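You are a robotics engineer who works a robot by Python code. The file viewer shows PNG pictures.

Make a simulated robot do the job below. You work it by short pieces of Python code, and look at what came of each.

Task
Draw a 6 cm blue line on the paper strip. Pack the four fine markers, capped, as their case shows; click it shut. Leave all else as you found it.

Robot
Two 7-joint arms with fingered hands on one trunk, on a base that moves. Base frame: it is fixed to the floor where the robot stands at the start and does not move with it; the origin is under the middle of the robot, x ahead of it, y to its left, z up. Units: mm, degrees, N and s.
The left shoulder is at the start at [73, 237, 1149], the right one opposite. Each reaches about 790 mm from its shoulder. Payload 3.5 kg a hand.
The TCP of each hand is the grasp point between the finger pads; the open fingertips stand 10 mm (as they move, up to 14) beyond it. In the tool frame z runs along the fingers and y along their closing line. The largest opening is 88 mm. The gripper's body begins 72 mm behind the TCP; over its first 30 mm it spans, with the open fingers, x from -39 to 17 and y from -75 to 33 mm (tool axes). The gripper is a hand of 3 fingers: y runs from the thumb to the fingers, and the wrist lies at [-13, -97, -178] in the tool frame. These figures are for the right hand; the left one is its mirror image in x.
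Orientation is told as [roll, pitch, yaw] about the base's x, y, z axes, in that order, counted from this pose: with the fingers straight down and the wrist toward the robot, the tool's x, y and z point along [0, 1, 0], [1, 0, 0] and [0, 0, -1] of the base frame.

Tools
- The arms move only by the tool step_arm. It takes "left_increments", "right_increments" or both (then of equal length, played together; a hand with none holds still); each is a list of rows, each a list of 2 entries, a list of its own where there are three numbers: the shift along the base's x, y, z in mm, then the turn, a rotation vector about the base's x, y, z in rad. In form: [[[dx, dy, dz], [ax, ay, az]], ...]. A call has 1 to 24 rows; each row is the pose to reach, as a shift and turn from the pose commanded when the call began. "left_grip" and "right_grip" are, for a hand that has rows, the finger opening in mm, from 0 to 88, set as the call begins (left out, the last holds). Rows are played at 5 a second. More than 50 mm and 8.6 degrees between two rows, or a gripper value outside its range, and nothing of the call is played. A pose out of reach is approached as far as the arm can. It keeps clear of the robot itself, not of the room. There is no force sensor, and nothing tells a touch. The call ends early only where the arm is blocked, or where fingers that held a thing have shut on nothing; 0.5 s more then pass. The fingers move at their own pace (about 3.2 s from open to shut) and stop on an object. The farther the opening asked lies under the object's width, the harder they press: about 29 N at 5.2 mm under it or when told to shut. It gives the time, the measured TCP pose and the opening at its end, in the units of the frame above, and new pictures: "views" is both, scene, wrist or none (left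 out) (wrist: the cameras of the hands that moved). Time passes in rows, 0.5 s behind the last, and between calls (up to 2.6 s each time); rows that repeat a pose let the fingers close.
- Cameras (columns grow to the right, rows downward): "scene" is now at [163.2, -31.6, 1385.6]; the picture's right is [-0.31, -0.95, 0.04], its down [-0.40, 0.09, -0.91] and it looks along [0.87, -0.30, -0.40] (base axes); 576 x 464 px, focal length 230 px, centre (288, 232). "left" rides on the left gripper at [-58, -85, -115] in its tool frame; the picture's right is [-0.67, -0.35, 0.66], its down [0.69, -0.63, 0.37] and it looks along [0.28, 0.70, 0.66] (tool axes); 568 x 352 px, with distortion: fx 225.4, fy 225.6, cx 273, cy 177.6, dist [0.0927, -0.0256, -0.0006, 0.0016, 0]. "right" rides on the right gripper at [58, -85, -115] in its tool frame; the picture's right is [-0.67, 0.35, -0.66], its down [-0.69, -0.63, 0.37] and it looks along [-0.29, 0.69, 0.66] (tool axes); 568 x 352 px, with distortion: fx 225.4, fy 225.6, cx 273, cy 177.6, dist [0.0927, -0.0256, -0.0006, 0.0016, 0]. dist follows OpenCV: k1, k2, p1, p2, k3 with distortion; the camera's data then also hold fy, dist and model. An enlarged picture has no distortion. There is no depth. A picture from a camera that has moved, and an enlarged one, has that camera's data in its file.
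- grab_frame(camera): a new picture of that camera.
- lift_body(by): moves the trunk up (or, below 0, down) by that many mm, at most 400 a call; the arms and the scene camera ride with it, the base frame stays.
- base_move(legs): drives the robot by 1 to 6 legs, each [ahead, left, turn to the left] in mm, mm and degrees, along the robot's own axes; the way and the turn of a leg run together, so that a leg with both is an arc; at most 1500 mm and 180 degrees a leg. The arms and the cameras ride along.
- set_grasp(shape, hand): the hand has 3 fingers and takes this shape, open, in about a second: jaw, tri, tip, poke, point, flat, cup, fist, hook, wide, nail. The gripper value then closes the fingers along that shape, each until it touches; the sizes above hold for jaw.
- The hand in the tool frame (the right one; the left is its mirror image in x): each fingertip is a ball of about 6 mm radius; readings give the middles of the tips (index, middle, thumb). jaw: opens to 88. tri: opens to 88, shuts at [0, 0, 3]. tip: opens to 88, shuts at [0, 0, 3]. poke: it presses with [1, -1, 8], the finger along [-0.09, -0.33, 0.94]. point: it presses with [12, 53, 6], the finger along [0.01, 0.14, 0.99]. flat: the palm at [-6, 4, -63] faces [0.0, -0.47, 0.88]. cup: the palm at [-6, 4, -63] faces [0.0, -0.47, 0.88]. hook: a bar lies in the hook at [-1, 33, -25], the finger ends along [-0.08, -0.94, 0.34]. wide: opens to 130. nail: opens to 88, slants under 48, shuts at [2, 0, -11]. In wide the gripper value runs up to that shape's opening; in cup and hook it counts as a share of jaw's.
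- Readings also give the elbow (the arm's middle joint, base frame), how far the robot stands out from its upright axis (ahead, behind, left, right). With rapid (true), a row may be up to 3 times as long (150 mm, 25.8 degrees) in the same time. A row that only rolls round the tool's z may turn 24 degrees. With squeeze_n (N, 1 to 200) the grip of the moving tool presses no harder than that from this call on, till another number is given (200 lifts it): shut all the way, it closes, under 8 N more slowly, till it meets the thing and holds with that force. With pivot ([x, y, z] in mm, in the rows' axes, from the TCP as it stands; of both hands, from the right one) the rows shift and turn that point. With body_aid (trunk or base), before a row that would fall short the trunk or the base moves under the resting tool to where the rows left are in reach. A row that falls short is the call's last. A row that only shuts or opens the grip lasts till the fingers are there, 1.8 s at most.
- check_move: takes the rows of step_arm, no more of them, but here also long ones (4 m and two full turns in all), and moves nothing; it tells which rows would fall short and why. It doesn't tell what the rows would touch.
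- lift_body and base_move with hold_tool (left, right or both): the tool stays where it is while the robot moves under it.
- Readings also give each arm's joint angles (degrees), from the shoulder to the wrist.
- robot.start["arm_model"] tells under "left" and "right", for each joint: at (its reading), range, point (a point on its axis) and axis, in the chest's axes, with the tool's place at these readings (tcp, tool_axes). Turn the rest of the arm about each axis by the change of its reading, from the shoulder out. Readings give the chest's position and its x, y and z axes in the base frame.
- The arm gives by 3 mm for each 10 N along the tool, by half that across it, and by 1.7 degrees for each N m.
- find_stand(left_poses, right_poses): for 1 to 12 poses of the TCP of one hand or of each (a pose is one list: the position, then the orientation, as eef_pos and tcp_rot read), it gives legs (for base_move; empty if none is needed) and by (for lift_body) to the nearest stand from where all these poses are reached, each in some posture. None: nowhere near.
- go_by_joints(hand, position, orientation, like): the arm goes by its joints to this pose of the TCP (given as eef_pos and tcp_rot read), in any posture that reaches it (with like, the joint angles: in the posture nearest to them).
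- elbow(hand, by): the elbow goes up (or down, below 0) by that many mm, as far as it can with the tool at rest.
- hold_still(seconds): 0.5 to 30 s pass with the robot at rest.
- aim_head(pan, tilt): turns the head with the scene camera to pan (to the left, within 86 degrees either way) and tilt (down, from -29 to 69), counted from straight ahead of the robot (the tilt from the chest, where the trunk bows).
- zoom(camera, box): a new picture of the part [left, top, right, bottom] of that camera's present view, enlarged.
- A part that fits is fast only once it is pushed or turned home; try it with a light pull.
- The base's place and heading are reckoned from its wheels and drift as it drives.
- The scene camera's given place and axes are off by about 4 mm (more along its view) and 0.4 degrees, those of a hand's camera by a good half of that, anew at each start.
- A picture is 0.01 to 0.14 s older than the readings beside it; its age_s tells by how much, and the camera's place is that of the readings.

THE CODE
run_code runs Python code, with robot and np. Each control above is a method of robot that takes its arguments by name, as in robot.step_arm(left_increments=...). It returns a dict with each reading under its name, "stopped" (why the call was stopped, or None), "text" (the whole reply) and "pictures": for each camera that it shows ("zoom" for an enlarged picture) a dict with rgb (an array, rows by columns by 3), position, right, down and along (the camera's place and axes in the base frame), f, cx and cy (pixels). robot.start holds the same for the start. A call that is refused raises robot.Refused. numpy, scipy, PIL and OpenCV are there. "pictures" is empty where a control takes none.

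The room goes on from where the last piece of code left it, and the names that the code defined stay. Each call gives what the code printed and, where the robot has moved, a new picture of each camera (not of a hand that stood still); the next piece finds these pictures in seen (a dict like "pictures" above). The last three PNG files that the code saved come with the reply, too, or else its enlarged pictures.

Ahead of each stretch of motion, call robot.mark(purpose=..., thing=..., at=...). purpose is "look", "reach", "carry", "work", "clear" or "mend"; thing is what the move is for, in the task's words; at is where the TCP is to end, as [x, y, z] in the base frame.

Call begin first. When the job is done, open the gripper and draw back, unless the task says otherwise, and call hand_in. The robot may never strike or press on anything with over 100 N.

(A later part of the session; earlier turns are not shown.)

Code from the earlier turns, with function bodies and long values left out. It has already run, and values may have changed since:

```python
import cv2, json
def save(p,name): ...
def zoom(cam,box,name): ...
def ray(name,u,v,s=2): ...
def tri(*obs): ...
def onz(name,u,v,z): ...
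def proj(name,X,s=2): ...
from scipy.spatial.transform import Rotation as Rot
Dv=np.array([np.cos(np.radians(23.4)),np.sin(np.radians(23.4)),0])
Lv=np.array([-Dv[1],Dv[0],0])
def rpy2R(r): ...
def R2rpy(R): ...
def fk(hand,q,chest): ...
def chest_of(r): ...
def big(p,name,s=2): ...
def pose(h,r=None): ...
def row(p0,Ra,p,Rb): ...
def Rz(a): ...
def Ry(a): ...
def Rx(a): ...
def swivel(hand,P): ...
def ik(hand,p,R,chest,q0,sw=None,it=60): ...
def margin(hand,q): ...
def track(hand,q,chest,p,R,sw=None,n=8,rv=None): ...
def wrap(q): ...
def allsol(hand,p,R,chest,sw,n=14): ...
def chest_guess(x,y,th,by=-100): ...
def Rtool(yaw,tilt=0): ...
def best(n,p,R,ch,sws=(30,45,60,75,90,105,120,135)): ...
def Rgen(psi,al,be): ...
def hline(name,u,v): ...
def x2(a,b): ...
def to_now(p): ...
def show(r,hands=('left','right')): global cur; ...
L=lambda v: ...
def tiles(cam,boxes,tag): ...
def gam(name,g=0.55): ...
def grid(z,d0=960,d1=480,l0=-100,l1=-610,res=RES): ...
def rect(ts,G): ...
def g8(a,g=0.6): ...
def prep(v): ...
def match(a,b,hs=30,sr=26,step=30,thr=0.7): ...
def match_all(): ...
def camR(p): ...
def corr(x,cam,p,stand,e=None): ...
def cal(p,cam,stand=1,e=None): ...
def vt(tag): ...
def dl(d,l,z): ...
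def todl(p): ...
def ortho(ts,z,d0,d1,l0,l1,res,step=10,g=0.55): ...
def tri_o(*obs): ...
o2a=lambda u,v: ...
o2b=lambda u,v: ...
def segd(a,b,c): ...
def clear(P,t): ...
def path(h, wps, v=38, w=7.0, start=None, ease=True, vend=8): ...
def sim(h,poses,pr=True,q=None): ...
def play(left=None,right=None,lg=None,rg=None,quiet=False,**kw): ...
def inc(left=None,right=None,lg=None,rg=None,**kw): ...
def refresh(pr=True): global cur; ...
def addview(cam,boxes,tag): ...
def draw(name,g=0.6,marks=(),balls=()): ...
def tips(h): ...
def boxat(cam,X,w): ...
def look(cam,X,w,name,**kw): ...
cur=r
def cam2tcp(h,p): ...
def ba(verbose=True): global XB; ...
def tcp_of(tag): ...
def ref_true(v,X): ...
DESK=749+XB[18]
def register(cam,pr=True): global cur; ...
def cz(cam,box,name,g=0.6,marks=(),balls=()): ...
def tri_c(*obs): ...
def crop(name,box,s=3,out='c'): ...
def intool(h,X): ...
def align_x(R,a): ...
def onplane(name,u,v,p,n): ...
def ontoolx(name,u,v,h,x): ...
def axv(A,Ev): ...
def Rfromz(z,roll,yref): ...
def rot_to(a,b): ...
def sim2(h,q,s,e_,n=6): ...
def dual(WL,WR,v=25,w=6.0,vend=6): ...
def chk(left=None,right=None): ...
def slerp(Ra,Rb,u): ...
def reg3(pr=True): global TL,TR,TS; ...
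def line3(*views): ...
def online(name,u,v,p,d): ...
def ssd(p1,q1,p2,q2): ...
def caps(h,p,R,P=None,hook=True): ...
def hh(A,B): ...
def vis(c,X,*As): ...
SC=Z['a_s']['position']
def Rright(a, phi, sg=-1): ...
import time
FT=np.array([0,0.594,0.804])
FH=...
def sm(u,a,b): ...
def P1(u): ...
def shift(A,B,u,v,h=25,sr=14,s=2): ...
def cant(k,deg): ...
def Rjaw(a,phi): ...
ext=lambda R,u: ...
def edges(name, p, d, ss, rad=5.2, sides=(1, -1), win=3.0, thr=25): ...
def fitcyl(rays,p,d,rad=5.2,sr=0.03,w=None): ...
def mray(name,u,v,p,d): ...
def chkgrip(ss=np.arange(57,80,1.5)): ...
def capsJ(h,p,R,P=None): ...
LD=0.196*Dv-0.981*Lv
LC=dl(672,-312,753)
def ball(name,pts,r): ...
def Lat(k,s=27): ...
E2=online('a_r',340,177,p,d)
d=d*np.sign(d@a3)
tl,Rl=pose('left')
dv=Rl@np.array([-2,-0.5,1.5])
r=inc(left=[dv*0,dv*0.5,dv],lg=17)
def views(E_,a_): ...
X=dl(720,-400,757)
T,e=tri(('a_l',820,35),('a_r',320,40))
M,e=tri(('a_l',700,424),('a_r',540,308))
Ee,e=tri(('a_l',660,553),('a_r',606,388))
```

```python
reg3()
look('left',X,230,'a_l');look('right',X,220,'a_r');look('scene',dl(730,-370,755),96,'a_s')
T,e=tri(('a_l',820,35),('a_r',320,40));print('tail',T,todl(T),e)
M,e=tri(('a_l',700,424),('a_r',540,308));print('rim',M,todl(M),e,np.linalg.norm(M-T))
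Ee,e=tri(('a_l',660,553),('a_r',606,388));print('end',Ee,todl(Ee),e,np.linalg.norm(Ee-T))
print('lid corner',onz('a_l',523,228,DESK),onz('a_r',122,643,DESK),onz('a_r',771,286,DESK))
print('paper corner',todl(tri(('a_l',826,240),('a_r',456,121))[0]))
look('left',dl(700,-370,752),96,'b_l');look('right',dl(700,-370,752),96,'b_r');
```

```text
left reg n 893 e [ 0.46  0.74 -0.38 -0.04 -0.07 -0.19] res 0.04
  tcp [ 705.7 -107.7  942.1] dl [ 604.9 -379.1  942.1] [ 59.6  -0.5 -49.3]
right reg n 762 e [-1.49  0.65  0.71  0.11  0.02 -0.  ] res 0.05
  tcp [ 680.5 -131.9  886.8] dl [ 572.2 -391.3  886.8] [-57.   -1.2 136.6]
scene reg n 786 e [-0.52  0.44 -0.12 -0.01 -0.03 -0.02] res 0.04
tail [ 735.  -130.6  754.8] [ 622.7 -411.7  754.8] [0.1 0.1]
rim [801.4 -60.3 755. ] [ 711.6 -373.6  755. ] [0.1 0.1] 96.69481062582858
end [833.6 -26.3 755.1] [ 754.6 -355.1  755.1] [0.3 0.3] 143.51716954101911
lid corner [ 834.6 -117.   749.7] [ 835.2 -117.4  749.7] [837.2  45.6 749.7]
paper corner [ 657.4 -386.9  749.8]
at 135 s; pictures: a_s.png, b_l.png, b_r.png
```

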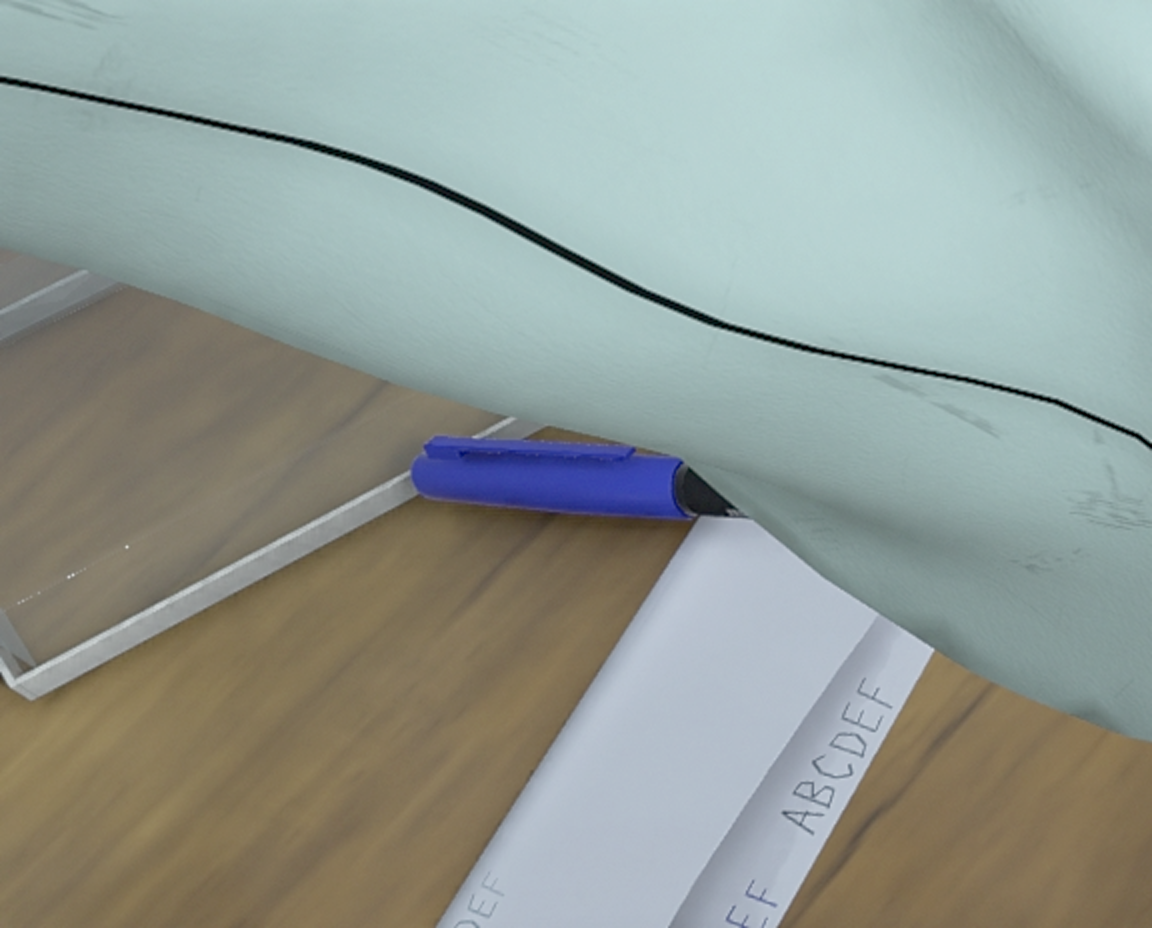

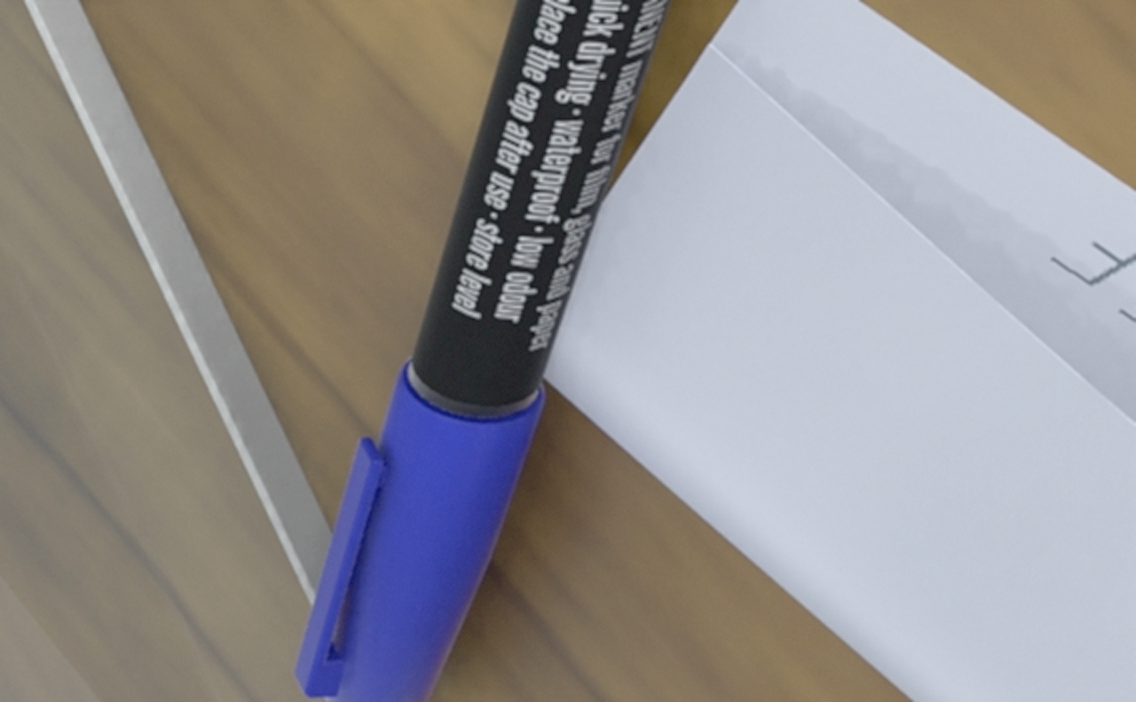

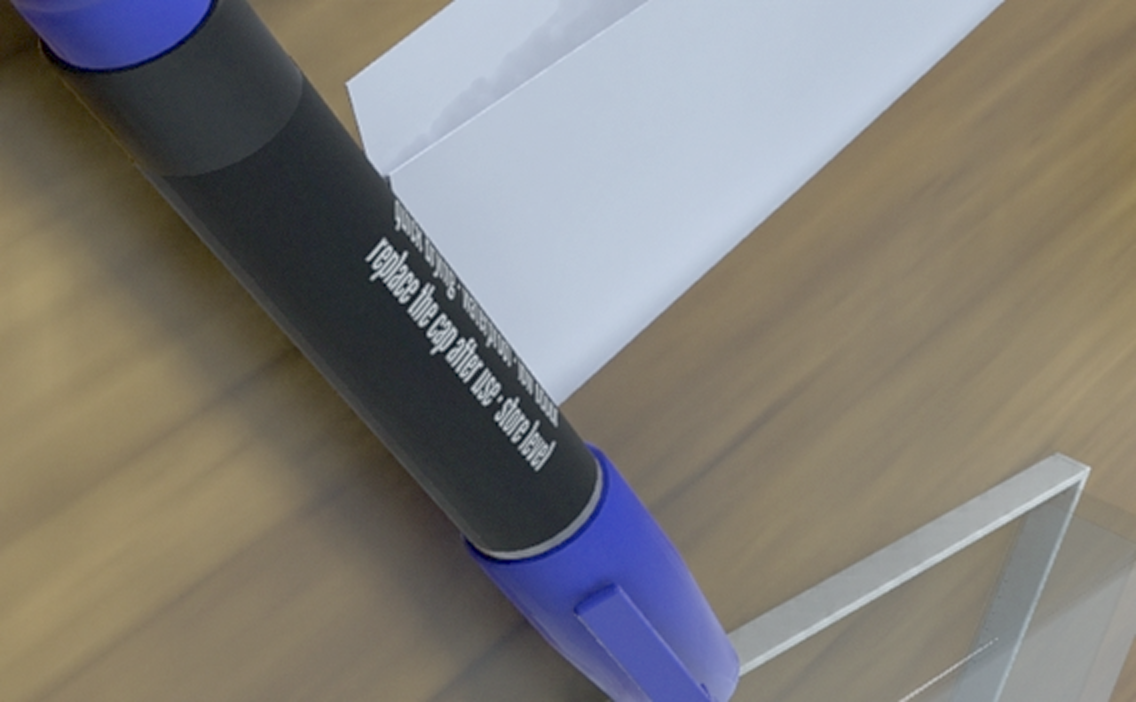

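```python
r=robot.grab_frame(camera='scene');print([k for k in r.keys()][:8])
tl,Rl=pose('left');tr_,Rr=pose('right');ch=chest_of(cur);qL=np.array(cur['left_joint angles']);qR=np.array(cur['right_joint angles'])
aD=(T-Ee)/np.linalg.norm(T-Ee);ED=Ee.copy();yaw=np.degrees(np.arctan2(-aD[1],-aD[0]))-90;print(yaw)
RP=Rtool(yaw,0);SP=111
pP=ED+aD*SP;pP[2]=742.8;pP=pP+RP[:,0]*2
B=capsJ('right',tr_,Rr,fk('right',qR,ch)[2])
mid=(tl+Dv*55+Lv*35+[0,0,-5],ext(RP@Rl.T,0.35)@Rl)
W=path('left',[mid,(pP+Dv*20+Lv*25+[0,0,110],RP),(pP+[0,0,22],RP)],v=25,w=6)
q=qL.copy()
for w in W:
    q,e,P=ik('left',*w,ch,q);d_=hh(capsJ('left',*w,P),B);print(todl(w[0]).round(),q.round(),round(swivel('left',P)),round(clear(P,w[0])),round(d_[0]),d_[1:])
qP,e,P=ik('left',pP,RP,ch,q);print(hh(capsJ('left',pP,RP,P),B))
# hand-over search: left with cap at +x
res=[];aRr=np.array([-0.983,0.024,-0.182]);aRr/=np.linalg.norm(aRr);RRr=np.array([-2.1,6.3,-47.4]);NT=np.array([85,0,2.4]);t0=time.time()
def Rhook(a,phi): return Rright(a,phi,-1)@rot_to(aRr,np.array([-1.,0,0]))
for az in (-40,-20,0,20,40):
 for el in (45,57,68):
  a=axv(az,el)
  for phi in (-35,-20,-5,10,25):
   R=Rjaw(-a,-phi)
   for d_,l_,z_ in [(d_,l_,z_) for d_ in (560,590,620) for l_ in (-420,-400) for z_ in (875,)]:
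    g=dl(d_,l_,z_);p=g+a*68-R@np.array([0,0,2.4])
    q,trv,o=sim2('left',qP,(pP+[0,0,60],RP),(p,R),6)
    if o[0]<6 or o[1]<15:continue
    q3,tr3,o3=sim2('left',q,(p,R),(LC-LD*30-R@NT,R),3)
    for phr in (phi+70,phi+85,phi+100):
        R2=Rhook(a,phr);p2=g-R2@RRr
        q2,tr2,o2=sim2('right',qR,(tr_,Rr),(p2,R2),3)
        if o2[0]<12 or o2[3]<20 or o2[5]<10:continue
        B=caps('right',p2,R2,fk('right',q2,ch)[2]);h1=hh(capsJ('left',p,R),B)[0];h2=hh(capsJ('left',LC+LD*30-R@NT,R),B)[0]
        res.append((round(trv+tr2),az,el,phi,phr,(d_,l_,z_),round(np.degrees(Rot.from_matrix(R@RP.T).magnitude())),q.round().tolist(),round(o2[0]),round(o2[3]),round(h1),'draw',o3[[0,1,5]].round().tolist(),round(h2),round(vis(SC,g+a*20,capsJ('left',p,R,fk('left',q,ch)[2]))[0])))
res.sort(key=lambda r:r[0]);print(len(res),time.time()-t0)
for r_ in [r_ for r_ in res if min(r_[12])>3 and r_[10]>12][:25]:print(r_)
```

```text
['stopped', 'text', 'taken', 'pictures']
-43.37939995342929
[ 610. -376.  942.] [ 139.   45. -113.  128.  102. -123.  113.] 132 141 19 ('palm', 'flange')
[ 620. -370.  941.] [ 137.   50. -112.  129.   99. -120.  111.] 129 137 33 ('palm', 'flange')
[ 635. -360.  939.] [ 135.   58. -109.  132.   95. -115.  107.] 124 131 52 ('cam', 'f1')
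[ 651. -350.  938.] [ 132.   66. -107.  133.   91. -109.  101.] 119 126 64 ('cam', 'f1')
[ 661. -346.  931.] [ 129.   71. -104.  133.   88. -103.   97.] 116 121 71 ('cam', 'f1')
[ 663. -351.  919.] [ 126.   74. -102.  132.   86.  -96.   95.] 114 117 68 ('cam', 'f1')
[ 665. -355.  906.] [ 123.   76. -101.  130.   83.  -90.   92.] 112 112 66 ('cam', 'f1')
[ 668. -359.  893.] [ 119.   78. -100.  129.   81.  -82.   90.] 111 108 64 ('cam', 'f1')
[ 670. -364.  880.] [116.  79. -99. 127.  79. -75.  88.] 110 104 62 ('cam', 'f1')
[ 672. -368.  867.] [113.  81. -98. 125.  78. -67.  85.] 110 100 61 ('cam', 'f1')
[ 674. -373.  854.] [110.  82. -97. 123.  77. -60.  82.] 110 97 61 ('cam', 'f1')
[ 670. -379.  832.] [107.  79. -98. 122.  72. -58.  85.] 111 89 42 ('cam', 'f1')
[ 664. -386.  808.] [104.  76. -98. 120.  68. -58.  89.] 111 81 24 ('cam', 'f1')
[ 659. -392.  787.] [101.  73. -98. 119.  63. -57.  92.] 111 72 11 ('cam', 'f2')
[ 656. -396.  772.] [100.  71. -99. 118.  61. -57.  93.] 111 66 5 ('cam', 'f2')
[ 654. -398.  765.] [ 99.  70. -99. 117.  60. -57.  94.] 111 62 5 ('cam', 'f2')
(np.float64(13.97224097313974), 'cam', 'f2')
0 3.6369009017944336
at 135 s; pictures: none, as the robot has not moved
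```

```python
print(qP.round())
for az in (-60,-20,20):
  a=axv(az,57)
  for phi in (-60,-35,-5,25):
    R=Rjaw(-a,-phi);g=dl(590,-410,875);p=g+a*68-R@np.array([0,0,2.4])
    q,trv,o=sim2('left',qP,(pP+[0,0,60],RP),(p,R),10)
    q3,tr3,o3=sim2('left',q,(p,R),(LC-LD*30-R@NT,R),3)
    print(az,phi,round(np.degrees(Rot.from_matrix(R@RP.T).magnitude())),q.round(),o.round(),'draw',q3.round(),o3.round())
    for sw in (60,90,120):
        q4,e,P=ik('left',p,R,ch,q,sw=sw);q5,e5,P5=ik('left',LC-LD*30-R@NT,R,ch,q4,sw=sw);print('     ',sw,q4.round(),round(e),round(margin('left',q4)),round(clear(P,p)),'draw',q5.round(),round(margin('left',q5)),round(clear(P5,LC-LD*30-R@NT)))
```

```text
[ 96.  69. -99. 115.  56. -56.  96.]
-60 -60 83 [ 96.  74. -77. 134.  55. -79. 190.] [-18.  68.  99. 236.  58. 149.] draw [ 70.  96. -82. 139.  13. -51. 193.] [-21. -22. 102. 276.  51. 110.]
      60 [  58.   51.  -30.  133.   61. -105.  168.] 0 4 -53 draw [ 13.  55.  -4. 136.  47. -69. 135.] 8 -71
      90 [ 83.  71. -62. 134.  58. -85. 185.] 0 -13 42 draw [ 23.  82. -25. 137.  32. -55. 164.] 7 -41
      120 [ 128.   72. -114.  134.   46.  -66.  206.] 0 -34 117 draw [  95.   95. -112.  138.    7.  -52.  203.] -31 -19
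-60 -35 91 [ 101.   55.  -82.  132.   78. -134.  227.] [-55.  57.  99. 208.  36. 145.] draw [  82.   78.  -95.  144.   36. -112.  220.] [-53. -19.  99. 248.  40.  96.]
      60 [  68.   39.  -44.  131.   69. -156.  207.] 0 -35 -61 draw [  26.   54.  -28.  142.   25. -107.  172.] 0 -88
      90 [  92.   54.  -72.  132.   78. -141.  224.] 0 -52 33 draw [  53.   75.  -62.  143.   33. -111.  203.] -31 -53
      120 [ 125.   54. -107.  132.   77. -116.  233.] 0 -61 113 draw [ 102.   75. -119.  143.   38. -112.  233.] -61 2
-60 -5 106 [ 131.   29. -115.  114.  128. -156.  275.] [-103.   39.   97.  154.    3.  140.] draw [ 119.   36. -135.  130.  111. -153.  296.] [-124.   86.  134.  193.   16.   55.]
      60 [  68.   24.  -53.  116.   70. -193.  232.] 66 -60 -42 draw [  44.   44.  -54.  131.   64. -189.  242.] -70 -94
      90 [ 102.   39.  -84.  118.  101. -166.  254.] 75 -82 59 draw [  73.   56.  -85.  133.   80. -174.  260.] -88 -36
      120 [ 122.   33. -106.  115.  148. -186.  297.] 20 -125 116 draw [ 106.   47. -120.  131.  133. -190.  316.] -144 60
-60 25 125 [ 140.    1. -139.   86.  156. -148.  271.] [-99.  14.  93.  90.   3. 104.] draw [ 125.    8. -148.  105.  141. -135.  289.] [-117.  130.  165.  130.   27.   -0.]
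      60 [ 117.   31. -102.   97.  129. -165.  270.] 115 -98 101 draw [  43.   30.  -53.  110.   29. -180.  225.] -53 -72
      90 [ 108.   20.  -94.   90.  131. -183.  279.] 164 -107 94 draw [  92.   37. -102.  112.  122. -182.  294.] -122 23
      120 [ 128.   16. -119.   90.  166. -180.  299.] 52 -127 136 draw [ 108.   28. -123.  107.  156. -177.  320.] -148 78
-20 -60 103 [ 84.  81. -70. 135.  44. -62. 203.] [-31.  62.  98. 249.  48. 152.] draw [ 51. 100. -68. 132.  -8. -32. 221.] [-49. -37. 102. 307.  32.  88.]
      60 [ 48.  56. -23. 133.  57. -85. 176.] 0 -4 -51 draw [  5.  53.   4. 130.  57. -53. 134.] 14 -60
      90 [ 72.  77. -55. 134.  48. -67. 196.] 0 -24 41 draw [  8.  80. -12. 130.  32. -34. 167.] 5 -39
      120 [ 125.   79. -119.  135.   28.  -53.  227.] 0 -55 103 draw [ 66. 100. -84. 132. -13. -33. 227.] -55 -37
-20 -35 108 [  99.   65.  -79.  135.   72. -113.  231.] [-59.  62.  99. 233.  57. 148.] draw [ 75.  90. -87. 142.  30. -84. 224.] [-56. -23. 100. 273.  64. 108.]
      60 [  64.   45.  -37.  133.   70. -140.  214.] 0 -42 -66 draw [ 17.  55. -13. 140.  36. -93. 177.] -5 -87
      90 [  89.   63.  -67.  134.   73. -120.  228.] 0 -56 36 draw [ 34.  81. -39. 141.  35. -87. 204.] -32 -48
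      120 [ 126.   64. -110.  134.   68.  -96.  239.] 0 -67 115 draw [  99.   88. -116.  142.   27.  -83.  233.] -61 -14
-20 -5 118 [ 123.   44. -101.  118.  118. -144.  269.] [-97.  62. 103. 171.  25. 143.] draw [ 102.   64. -109.  136.   88. -142.  272.] [-102.   47.  114.  211.   26.  104.]
      60 [  75.   32.  -48.  120.  102. -189.  260.] 93 -88 -23 draw [  42.   50.  -41.  135.   86. -186.  255.] -83 -82
      90 [ 101.   45.  -76.  119.  131. -178.  285.] 37 -113 59 draw [  71.   65.  -74.  136.  111. -185.  287.] -115 -21
      120 [ 125.   43. -103.  118.  117. -141.  268.] 0 -96 118 draw [ 108.   62. -117.  136.   87. -136.  272.] -100 57
-20 25 132 [ 138.   19. -125.   91.  151. -142.  270.] [-98.  57. 105. 101.  15. 138.] draw [ 123.   33. -133.  113.  128. -133.  284.] [-112.  113.  143.  142.   32.   72.]
      60 [  95.   28.  -67.   95.  120. -181.  273.] 164 -101 51 draw [  55.   38.  -52.  119.   80. -190.  258.] -86 -87
      90 [ 115.   31.  -93.   94.  159. -179.  301.] 79 -129 104 draw [  90.   49.  -90.  116.  135. -176.  302.] -130 15
      120 [ 123.   27. -105.   92.  162. -173.  297.] 42 -125 121 draw [ 109.   44. -115.  114.  155. -178.  318.] -146 75
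20 -60 120 [ 38.  70. -33. 134.   9. -45. 206.] [-34. -37.  78. 260.  26. 119.] draw [ -5.  62.  -4. 120. -33.  -1. 210.] [-40. -80.  80. 370.   1.  12.]
      60 [ 29.  55. -18. 134.  24. -47. 180.] 0 -8 -74 draw [ -5.  45.   7. 120.  89. -20.  88.] 24 -37
      90 [ 50.  78. -49. 135.  -1. -47. 225.] 0 -53 -17 draw [ -4.  70. -10. 120. -81. -11. 268.] -96 -37
      120 [ 106.   82. -117.  135.  -16.  -62.  266.] 0 -94 25 draw [ 22.  93. -50. 122. -69. -41. 285.] -113 -37
20 -35 125 [  72.   71.  -63.  142.   39. -100.  236.] [-64.   7.  89. 258.  52. 150.] draw [ 45.  96. -71. 139. -10. -67. 250.] [-78. -77.  96. 345.  67.  57.]
      60 [  47.   52.  -32.  141.   37. -104.  211.] 0 -39 -71 draw [ -3.  49.  -1. 137.  18. -52. 175.] -3 -69
      90 [ 74.  71. -65. 142.  39. -99. 238.] 0 -66 11 draw [  3.  76. -18. 137.   0. -55. 216.] -44 -73
      120 [ 119.   71. -117.  142.   36.  -94.  265.] 0 -93 84 draw [ 52.  96. -79. 139. -10. -68. 253.] -81 -78
20 -5 133 [ 104.   55.  -84.  132.  103. -150.  285.] [-113.   43.   96.  244.   20.  146.] draw [  74.   80.  -87.  144.   52. -122.  264.] [-109.  -27.   98.  286.   23.   97.]
      60 [  67.   40.  -44.  131.  102. -187.  279.] 40 -107 -63 draw [  24.   55.  -26.  142.  130. -236.  314.] -142 -83
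      90 [  93.   53.  -72.  132.  118. -174.  298.] 0 -126 34 draw [  49.   76.  -58.  143.   49. -125.  251.] -79 -55
      120 [ 125.   53. -107.  132.   94. -125.  280.] 0 -108 114 draw [ 101.   77. -118.  143.   53. -118.  276.] -104 -3
20 25 145 [ 132.   37. -110.  108.  136. -138.  288.] [-116.   57.  103.  162.   22.  142.] draw [ 114.   57. -119.  129.  109. -135.  296.] [-124.   85.  124.  204.   34.  110.]
      60 [  90.   36.  -58.  111.  133. -178.  301.] 133 -129 27 draw [  45.   49.  -41.  131.  103. -192.  288.] -116 -88
      90 [ 106.   41.  -79.  109.  140. -169.  303.] 68 -131 73 draw [  79.   62.  -78.  130.  123. -174.  308.] -136 6
      120 [ 125.   39. -102.  108.  145. -155.  300.] 0 -128 119 draw [ 110.   58. -115.  129.  112. -141.  299.] -127 76
at 135 s; pictures: none, as the robot has not moved
```

```python
FTn=FT/np.linalg.norm(FT)
def longway(h,s,e_,sign,bump=(0,0,0),ub=(0,1)):
    FPh=np.array([13 if h=='left' else -13,0,-47.])
    f0=s[1]@FTn;f1=e_[1]@FTn;c0=s[0]+s[1]@FPh;c1=e_[0]+e_[1]@FPh;Rs=rot_to(f0,f1)
    rl=np.degrees(Rot.from_matrix((Rs@s[1]).T@e_[1]).as_rotvec()@FTn)
    if rl*sign<0:rl+=360*sign
    def F(u):
        R=ext(Rs,u)@s[1]@cv2.Rodrigues(FTn*np.radians(rl*u))[0];return c0+(c1-c0)*sm(u,*ub)+np.array(bump)*np.sin(np.pi*u)-R@FPh,R
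    return F,rl
res=[];t0=time.time()
S0=(pP+[0,0,120],RP);qS,e,P=ik('left',*S0,ch,qP)
for az in (-60,-40,-20,0,20,40):
 for el in (45,57,68):
  a=axv(az,el)
  for phi in (-20,-5,10,25,40):
    R=Rjaw(-a,-phi);g=dl(590,-410,875);p=g+a*68-R@np.array([0,0,2.4])
    F,rl=longway('left',S0,(p+a*60,R),1);q=qS.copy();mm=99
    for u in np.linspace(0,1,13)[1:]:
        q,e,P=ik('left',*F(u),ch,q,it=20);mm=min(mm,margin('left',q) if e<1 else -99)
    if az==0 and el==57:print(phi,rl,q.round(),mm,swivel('left',P))
    if mm<4:continue
    for d_,l_,z_ in [(d_,l_,z_) for d_ in (560,590,620) for l_ in (-430,-405) for z_ in (875,)]:
      g=dl(d_,l_,z_);p=g+a*68-R@np.array([0,0,2.4])
      q1,trv,o=sim2('left',q,F(1),(p,R),2)
      if o[0]<6 or o[1]<15:continue
      q3,tr3,o3=sim2('left',q1,(p,R),(LC-LD*30-R@NT,R),3)
      for phr in (phi+60,phi+75,phi+90):
        R2=Rhook(a,phr);p2=g-R2@RRr
        q2,tr2,o2=sim2('right',qR,(tr_,Rr),(p2,R2),3)
        if o2[0]<12 or o2[3]<20 or o2[5]<10:continue
        B=caps('right',p2,R2,fk('right',q2,ch)[2]);h1=hh(capsJ('left',p,R),B)[0];h2=hh(capsJ('left',LC+LD*30-R@NT,R),B)[0]
        res.append((round(abs(rl)+tr2),az,el,phi,phr,(d_,l_,z_),round(rl),q1.round().tolist(),round(o2[0]),round(o2[3]),round(h1),'draw',o3[[0,1,5]].round().tolist(),round(h2),round(vis(SC,g+a*20,capsJ('left',p,R,fk('left',q1,ch)[2]))[0])))
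res.sort(key=lambda r:r[0]);print(len(res),time.time()-t0)
for r_ in [r_ for r_ in res if min(r_[12])>3 and r_[10]>12][:30]:print(r_)
```

```text
-20 241.79519373822535 [ 142.   62. -120.  129.   80.  -92. -114.] 15.30441996354773 129.12642335804347
-5 238.18329842705452 [ 140.   53. -114.  120.  102. -110. -107.] 20.592846223095094 129.90365939864046
10 234.3190278678468 [ 138.   44. -112.  109.  123. -129.  -99.] 23.051427900455323 130.61191376774576
25 230.03374888768172 [ 137.   35. -113.   95.  145. -146.  -88.] 18.152006715243033 134.0434819145627
40 225.091229268645 [ 137.   24. -121.   79.  168. -161.  -80.] -4.352323676635336 143.20636412294476
441 11.256911993026733
(224, 40, 57, 25, 85, (560, -405, 875), 211, [138.0, 33.0, -115.0, 115.0, 133.0, -127.0, -60.0], 32, 33, 26, 'draw', [10.0, 60.0, 104.0], 23, -22)
(229, 40, 68, 25, 85, (560, -405, 875), 215, [140.0, 23.0, -119.0, 109.0, 144.0, -137.0, -53.0], 32, 28, 26, 'draw', [13.0, 78.0, 78.0], 5, -16)
(230, 40, 45, 25, 85, (560, -430, 875), 207, [135.0, 41.0, -111.0, 116.0, 120.0, -115.0, -71.0], 32, 27, 26, 'draw', [6.0, 39.0, 121.0], 78, -25)
(230, 40, 45, 25, 85, (560, -405, 875), 207, [136.0, 44.0, -112.0, 122.0, 120.0, -115.0, -67.0], 33, 38, 26, 'draw', [6.0, 39.0, 121.0], 55, -31)
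(234, 20, 57, 25, 85, (560, -405, 875), 220, [137.0, 32.0, -114.0, 109.0, 139.0, -131.0, -73.0], 30, 23, 26, 'draw', [15.0, 85.0, 110.0], 0, -6)
(235, 40, 57, 25, 85, (590, -405, 875), 211, [136.0, 38.0, -115.0, 116.0, 129.0, -128.0, -63.0], 31, 33, 26, 'draw', [10.0, 60.0, 104.0], 21, -24)
(237, 40, 45, 25, 85, (590, -405, 875), 207, [134.0, 49.0, -112.0, 122.0, 116.0, -115.0, -72.0], 33, 38, 26, 'draw', [6.0, 39.0, 121.0], 46, -26)
(238, 20, 68, 25, 85, (560, -405, 875), 222, [139.0, 23.0, -119.0, 106.0, 146.0, -139.0, -62.0], 31, 21, 26, 'draw', [15.0, 92.0, 82.0], -10, -20)
(239, 20, 57, 10, 85, (560, -405, 875), 225, [139.0, 37.0, -116.0, 122.0, 118.0, -119.0, -75.0], 30, 23, 28, 'draw', [6.0, 46.0, 107.0], 47, -35)
(239, 40, 45, 40, 100, (560, -405, 875), 202, [134.0, 40.0, -108.0, 109.0, 139.0, -125.0, -68.0], 19, 28, 26, 'draw', [15.0, 79.0, 132.0], 21, -2)
(240, 40, 45, 25, 85, (590, -430, 875), 207, [133.0, 46.0, -111.0, 116.0, 116.0, -114.0, -75.0], 33, 27, 26, 'draw', [6.0, 39.0, 121.0], 70, -22)
(241, 20, 45, 25, 85, (560, -405, 875), 218, [134.0, 42.0, -109.0, 112.0, 131.0, -122.0, -85.0], 29, 27, 26, 'draw', [14.0, 80.0, 134.0], 27, -1)
(241, 40, 68, 25, 85, (590, -405, 875), 215, [137.0, 28.0, -119.0, 110.0, 139.0, -138.0, -55.0], 30, 28, 26, 'draw', [13.0, 78.0, 78.0], 10, -19)
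(244, 20, 45, 10, 85, (560, -405, 875), 222, [136.0, 48.0, -112.0, 124.0, 110.0, -108.0, -87.0], 29, 27, 28, 'draw', [6.0, 42.0, 127.0], 69, -21)
(244, 20, 68, 10, 85, (560, -405, 875), 228, [142.0, 27.0, -120.0, 119.0, 126.0, -128.0, -64.0], 31, 21, 28, 'draw', [6.0, 53.0, 80.0], 29, -35)
(244, 40, 45, 25, 100, (560, -405, 875), 207, [136.0, 44.0, -112.0, 122.0, 120.0, -115.0, -67.0], 19, 28, 28, 'draw', [6.0, 39.0, 121.0], 60, -31)
(247, 20, 57, 25, 85, (590, -405, 875), 220, [135.0, 36.0, -114.0, 109.0, 135.0, -132.0, -75.0], 30, 23, 26, 'draw', [15.0, 85.0, 110.0], -2, -7)
(248, 20, 57, 10, 70, (560, -430, 875), 225, [138.0, 35.0, -115.0, 116.0, 118.0, -119.0, -79.0], 36, 24, 26, 'draw', [6.0, 46.0, 107.0], 64, -28)
(249, 20, 45, 25, 85, (590, -405, 875), 218, [132.0, 46.0, -108.0, 111.0, 127.0, -122.0, -89.0], 29, 27, 26, 'draw', [14.0, 80.0, 134.0], 17, 3)
(250, 20, 57, 10, 70, (590, -430, 875), 225, [135.0, 40.0, -115.0, 116.0, 113.0, -119.0, -82.0], 35, 24, 26, 'draw', [6.0, 46.0, 107.0], 59, -31)
(250, 20, 68, 25, 85, (590, -405, 875), 222, [137.0, 28.0, -119.0, 107.0, 142.0, -140.0, -63.0], 29, 21, 26, 'draw', [16.0, 92.0, 82.0], -6, -17)
(251, 40, 45, 25, 85, (620, -405, 875), 207, [132.0, 53.0, -112.0, 121.0, 111.0, -114.0, -77.0], 27, 38, 26, 'draw', [6.0, 39.0, 121.0], 41, -20)
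(252, 20, 45, 10, 70, (560, -430, 875), 222, [135.0, 46.0, -111.0, 119.0, 110.0, -108.0, -90.0], 36, 30, 26, 'draw', [6.0, 42.0, 127.0], 85, -19)
(252, 20, 57, 10, 70, (560, -405, 875), 225, [139.0, 37.0, -116.0, 122.0, 118.0, -119.0, -75.0], 37, 36, 26, 'draw', [6.0, 46.0, 107.0], 41, -35)
(252, 20, 57, 10, 85, (590, -405, 875), 225, [137.0, 42.0, -116.0, 122.0, 114.0, -119.0, -79.0], 30, 23, 28, 'draw', [6.0, 46.0, 107.0], 40, -39)
(252, 20, 68, 10, 70, (560, -430, 875), 228, [140.0, 26.0, -119.0, 113.0, 125.0, -129.0, -68.0], 36, 21, 26, 'draw', [6.0, 53.0, 80.0], 49, -29)
(252, 40, 57, 25, 85, (620, -405, 875), 211, [133.0, 43.0, -115.0, 115.0, 124.0, -129.0, -67.0], 26, 33, 26, 'draw', [10.0, 60.0, 104.0], 24, -24)
(253, 20, 45, 10, 70, (590, -430, 875), 222, [132.0, 50.0, -111.0, 118.0, 106.0, -107.0, -95.0], 36, 30, 26, 'draw', [6.0, 42.0, 127.0], 73, -12)
(253, 20, 45, 10, 85, (590, -405, 875), 222, [134.0, 53.0, -112.0, 124.0, 106.0, -107.0, -92.0], 29, 27, 28, 'draw', [6.0, 42.0, 127.0], 56, -13)
(253, 20, 57, 10, 70, (590, -405, 875), 225, [137.0, 42.0, -116.0, 122.0, 114.0, -119.0, -79.0], 34, 36, 26, 'draw', [6.0, 46.0, 107.0], 34, -39)
at 135 s; pictures: none, as the robot has not moved
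```

```python
aH=axv(35,54);gH=dl(575,-408,878);RH2=Rhook(aH,85);pH2=gH-RH2@RRr;RH1=Rjaw(-aH,-24)
def capsH(h,p,R,P=None):
    o=caps(h,p,R,P,False);m=np.array([-1 if h=='left' else 1,1,1])
    o.update({k:(p+R@(m*a),p+R@(m*b),r) for k,(a,b,r) in FH.items()});return o
print(todl(tr_),todl(pH2),R2rpy(RH2))
WW=W+[(pP,RP)]
for dd_,dl_,dz in ((0,0,0),(-30,0,0),(-50,0,0),(-60,5,-10),(-40,-10,0),(-70,0,-20)):
    p2=tr_+Dv*dd_+Lv*dl_+[0,0,dz];q2,e,P2=ik('right',p2,RH2,ch,qR)
    for f in (capsJ,capsH):
        B=f('right',p2,RH2,P2);wall=min((min(a@Lv,b@Lv)-r+625,k) for k,(a,b,r) in B.items())
        d_=min(hh(capsJ('left',*w),B) for w in WW[3:]);print((dd_,dl_,dz),f.__name__,round(d_[0]),d_[1:],round(wall[0]),wall[1])
```

```text
[ 572.2 -391.3  886.8] [ 606.  -403.1  841.8] [-43.6  -4.5 128.8]
(0, 0, 0) capsJ 4 ('cam', 'f2') 32 elb
(0, 0, 0) capsH -15 ('cam', 'f2') 32 elb
(-30, 0, 0) capsJ 12 ('cam', 'f2') 25 elb
(-30, 0, 0) capsH 7 ('cam', 'f2') 25 elb
(-50, 0, 0) capsJ 24 ('cam', 'f2') 21 elb
(-50, 0, 0) capsH 26 ('cam', 'f3') 21 elb
(-60, 5, -10) capsJ 29 ('cam', 'f2') 24 elb
(-60, 5, -10) capsH 33 ('cam', 'f3') 24 elb
(-40, -10, 0) capsJ 25 ('cam', 'f2') 18 elb
(-40, -10, 0) capsH 20 ('cam', 'f2') 18 elb
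(-70, 0, -20) capsJ 39 ('cam', 'f2') 22 elb
(-70, 0, -20) capsH 44 ('cam', 'f3') 22 elb
at 135 s; pictures: none, as the robot has not moved
```

```python
pW=tr_+Dv*-50+Lv*8
robot.mark(purpose='mend',thing='blue marker',at=L(pP))
WL,WR=dual([mid],[(pW,RH2)],v=25,w=6,vend=10)
r=play(WL,WR)
assert r['stopped'] is None
r=robot.set_grasp(shape='nail',hand='left');r=robot.set_grasp(shape='hook',hand='right');show(r)
reg3(False)
W=path('left',[(pP+Dv*15+Lv*18+[0,0,95],RP),(pP+[0,0,22],RP)],v=22,w=6,vend=4);sim('left',W)
r=play(left=W,right=[pose('right')],lg=22,rg=48,squeeze_n=200)
reg3()
tl,Rl=pose('left');X=ED+aD*SP
print(tl-pP,intool('left',X))
look('left',X+[0,0,8],200,'a_l',marks=[ED+aD*s for s in (48,SP,143)],balls=[(t,6) for t in tips('left')]);look('right',X+[0,0,12],260,'a_r',marks=[ED+aD*s for s in (48,SP,143)],balls=[(t,6) for t in tips('left')]);
```

```text
t 136.9 stopped: None
  left [743.0, -55.2, 938.1] [38.6, -1.2, -47.1] w 16.3 q [131.7, 70.6, -105.4, 134.0, 90.2, -105.6, 97.9] elb [675.8, 206.3, 1185.7] l -79 sw 117 tips [[-5.6, 13.9, 3.2], [8.8, 15.2, 2.5], [-0.5, -16.0, 3.1]]
  right [631.6, -145.8, 887.1] [-43.5, -4.2, 128.9] w 0.1 q [72.6, 24.5, -33.9, 94.4, 132.7, -98.4, -71.5] elb [375.3, -411.6, 894.2] l -527 sw 47 tips [[5.7, -0.3, 2.9], [-9.6, 1.8, 3.4], [-0.6, -6.6, 1.3]]
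  chest [241.5, -8.4, 1036.1] [0.8224, -0.4893, -0.2903] base [191.7, 20.7, -30.8] [580.0, 264.0, 482.0, 346.0]
["left joints allow a turn about the tool's z of: [120.0, -50.0]", "right joints allow a turn about the tool's z of: [150.0, -160.0]"]
t 139.4 stopped: None
  left [742.8, -55.5, 938.2] [38.7, -1.1, -47.1] w 87.8 q [131.8, 70.5, -105.4, 134.0, 90.3, -105.7, 98.0] elb [675.8, 206.3, 1185.7] l -79 sw 117 tips [[0.1, 49.4, 2.1], [7.9, -2.9, -38.6], [0.4, -49.6, 1.6]]
  right [631.6, -145.9, 887.1] [-43.7, -4.3, 128.8] w 39.9 q [72.6, 24.5, -33.9, 94.3, 132.7, -98.4, -71.6] elb [375.3, -411.6, 894.2] l -527 sw 47 tips [[7.6, 28.5, -12.4], [-8.8, 32.0, -7.9], [40.8, 40.4, -35.0]]
  chest [241.4, -8.6, 1036.1] [0.8224, -0.4892, -0.2904] base [191.7, 20.7, -30.8] [580.0, 264.0, 481.0, 346.0]
sim 13 rows; end q [ 99.  70. -99. 117.  60. -57.  95.] sw 112.0 min margin/obst/sw/wall [ 11.  63. 111. 202.]
t 142.4 stopped: None
  left [760.7, -108.8, 764.3] [-0.4, 0.2, -43.6] w 22.5 q [98.6, 70.4, -98.2, 116.6, 60.2, -56.4, 93.3] elb [706.3, 227.1, 1072.3] l -72 sw 111 tips [[-2.1, 16.8, -10.0], [7.9, -2.9, -38.6], [-2.0, -17.9, -11.0]]
  right [631.9, -145.8, 886.9] [-43.5, -4.2, 128.9] w 21.7 q [72.4, 24.4, -34.0, 94.1, 132.6, -98.4, -71.8] elb [374.0, -410.0, 895.0] l -525 sw 47 tips [[6.4, 10.7, -26.4], [-8.3, 11.7, -21.6], [41.3, 41.4, -34.5]]
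  chest [242.5, -8.4, 1037.2] [0.8228, -0.4896, -0.2885] base [191.7, 20.7, -30.8] [609.0, 264.0, 514.0, 346.0]
["left joints allow a turn about the tool's z of: [20.0, -70.0]", "right joints allow a turn about the tool's z of: [150.0, -160.0]"]
left reg n 410 e [-0.46  1.44 -0.46 -0.06 -0.11  0.03] res 0.05
  tcp [ 760.1 -107.   763.3] dl [ 655.1 -400.1  763.3] [ -0.3   0.2 -43.6]
right reg n 668 e [-1.6   1.2   0.78  0.09  0.01 -0.1 ] res 0.05
  tcp [ 630.6 -144.   888. ] dl [ 521.5 -382.6  888. ] [-43.6  -4.3 128.9]
scene reg n 1075 e [-0.74  0.48  0.11 -0.01 -0.02 -0.02] res 0.04
[ 1.4 -1.5 20.5] [-1.8 -2.   8.5]
at 142 s; pictures: scene, right, left, a_l.png, a_r.png
```

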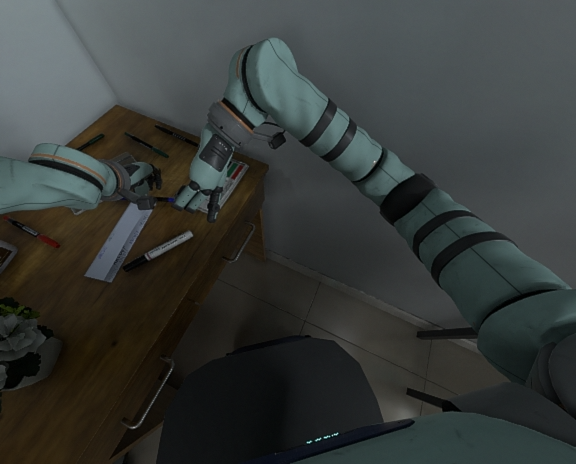

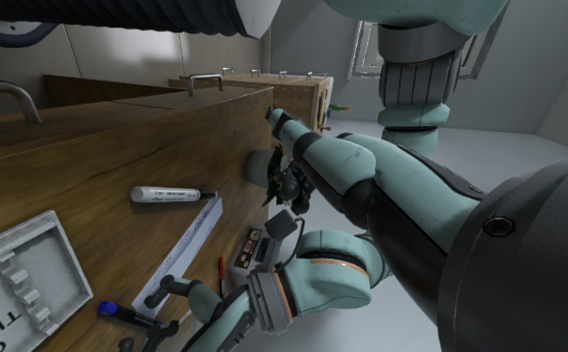

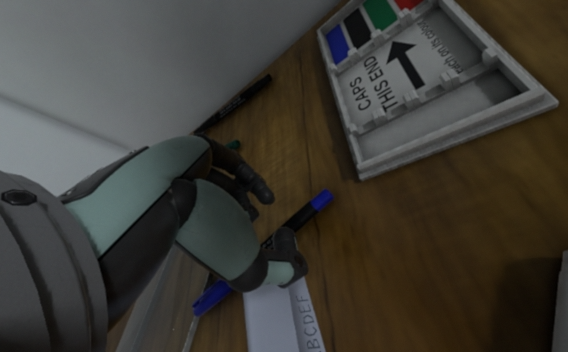

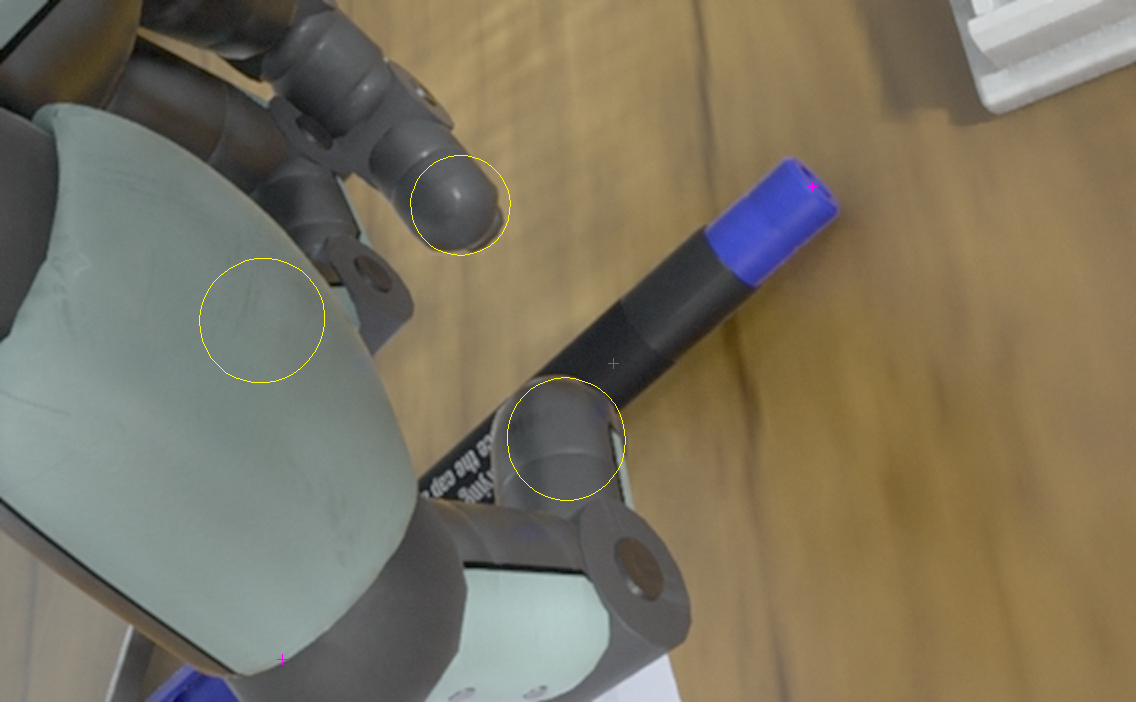

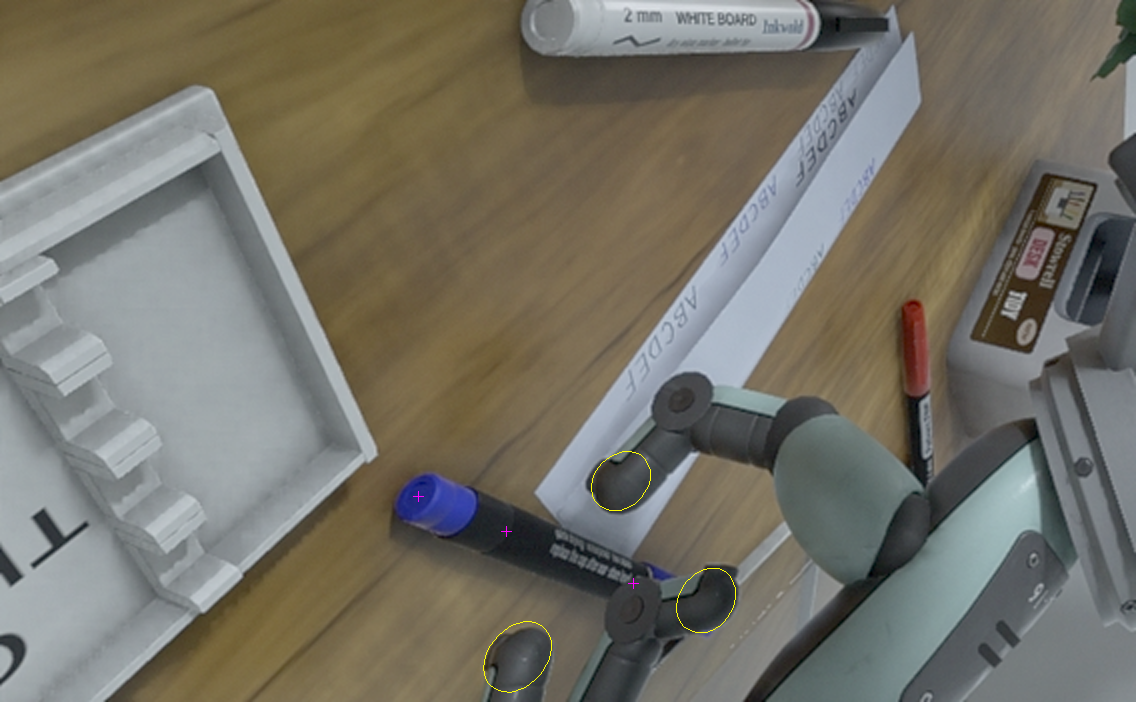

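```python
pP2=pP+RP[:,1]*0.5;tl,Rl=pose('left')
W=[(pP2+[0,0,k],RP) for k in (15,7,2,0)]
r=play(left=W)
r=inc(left=[[0,0,0]],lg=0,squeeze_n=5)
print(r['text'][:300])
look('left',X,200,'a_l',balls=[(t,6) for t in tips('left')]);look('right',X,200,'a_r');
```

```text
t 143.4 stopped: None
  left [759.7, -106.1, 744.7] [0.0, -0.2, -43.0] w 22.7 q [95.4, 69.1, -97.9, 116.3, 55.6, -57.1, 96.5] elb [707.6, 225.3, 1059.1] l -74 sw 111 tips [[-1.8, 17.2, -10.9], [7.9, -2.9, -38.6], [-1.1, -18.5, -11.2]]
  chest [242.1, -8.4, 1037.2] [0.823, -0.4896, -0.2881] base [191.7, 20.7, -30.8] [606.0, 264.0, 513.0, 346.0]
["left joints allow a turn about the tool's z of: [30.0, -50.0]"]
t 145.1 stopped: None
  left [759.7, -105.6, 744.4] [0.1, -0.2, -43.0] w 6.2 q [95.4, 69.1, -97.9, 116.2, 55.6, -57.1, 96.5] elb [707.6, 225.3, 1059.1] l -74 sw 111 tips [[-4.0, 7.1, -10.5], [7.0, -2.4, -44.6], [-2.0, -10.9, -12.1]]
  chest [242.1, -8.2, 1037.2] [0.823, -0.4896, -0.288] base [191.7, 20.7, -30.8] [599.0, 264.0, 513.0, 346.0]
["left joints allow a turn about the tool's z of: [30.0, -50.0]"]
clock: 145.1
left_eef_pos: [759.7, -105.6, 744.4]
left_tcp_rot: [0.1, -0.2, -43.0]
left_gripper_width: 6.2
left_shape: nail
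left_fingertips: [[-4.0, 7.1, -10.5], [7.0, -2.4, -44.6], [-2.0, -10.9, -12.1]]
left_joint angles: [95.4, 69.1, -97.9, 116.2, 55.6, -57.1, 96.5]
left_elbow: [707.6, 225.3, 1059
at 145 s; pictures: scene, left, a_l.png, a_r.png
```

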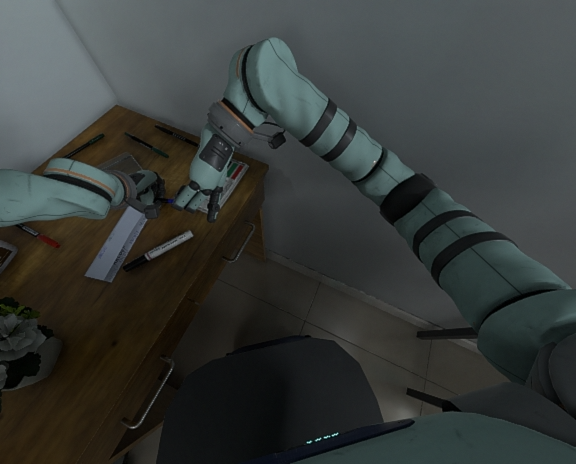

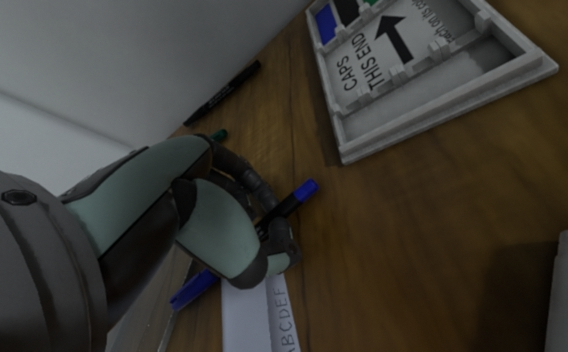

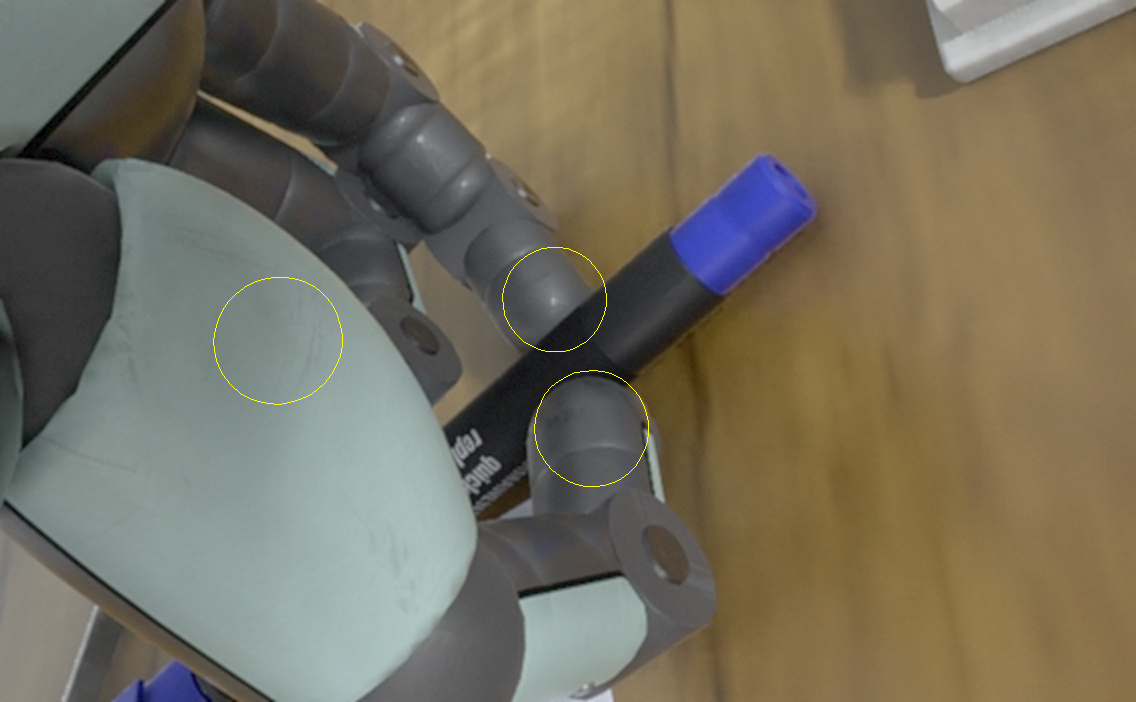

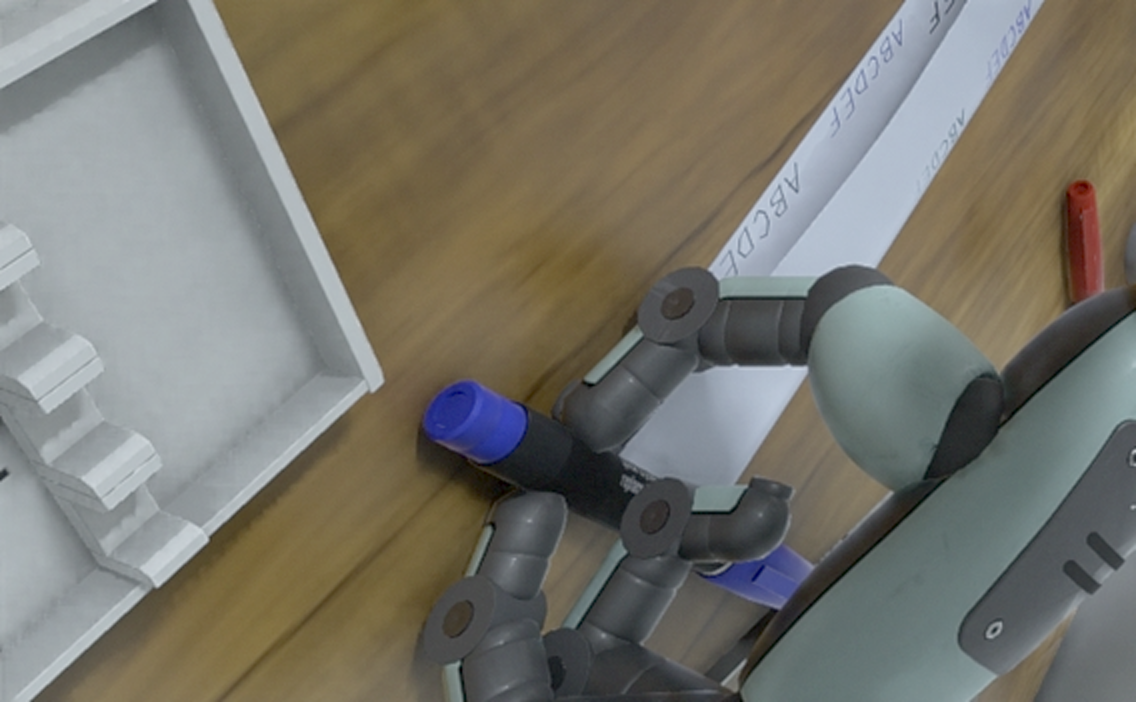

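```python
robot.mark(purpose='mend',thing='blue marker',at=L(pP+[0,0,55]))
r=inc(left=[[0,0,6],[0,0,14],[0,0,22],[1,2,32],[4,6,44],[8,10,55]])
reg3();tl,Rl=pose('left');X=tl+Rl@np.array([35,-2,-11.5]);mk=[tl+Rl@np.array([x,-2,-11.5]) for x in (-34,109)]
look('left',X,260,'a_l',marks=mk);look('right',X,240,'a_r',marks=mk);look('scene',X,130,'a_s',marks=mk);
```

```text
t 146.9 stopped: None
  left [768.5, -95.8, 798.4] [0.1, -0.2, -43.0] w 5.5 q [101.6, 75.0, -96.7, 119.2, 65.9, -57.8, 89.5] elb [696.0, 247.6, 1089.9] l -49 sw 110 tips [[-2.6, 6.5, -10.1], [6.6, -2.1, -47.8], [-2.0, -10.9, -12.1]]
  chest [242.3, -8.3, 1037.2] [0.8229, -0.4896, -0.2883] base [191.7, 20.7, -30.8] [600.0, 264.0, 527.0, 346.0]
["left joints allow a turn about the tool's z of: [20.0, -70.0]"]
left reg n 554 e [-0.83  0.27 -0.51 -0.01 -0.07  0.02] res 0.03
  tcp [766.4 -94.5 797.8] dl [ 665.8 -391.1  797.8] [  0.1  -0.2 -43.2]
right reg n 791 e [-1.47  1.36  0.7   0.1   0.01 -0.1 ] res 0.05
  tcp [ 630.5 -143.9  888.1] dl [ 521.5 -382.4  888.1] [-43.6  -4.2 128.9]
scene reg n 1228 e [-0.71  0.68  0.14 -0.02 -0.03 -0.02] res 0.04
at 147 s; pictures: scene, left, a_l.png, a_r.png, a_s.png
```

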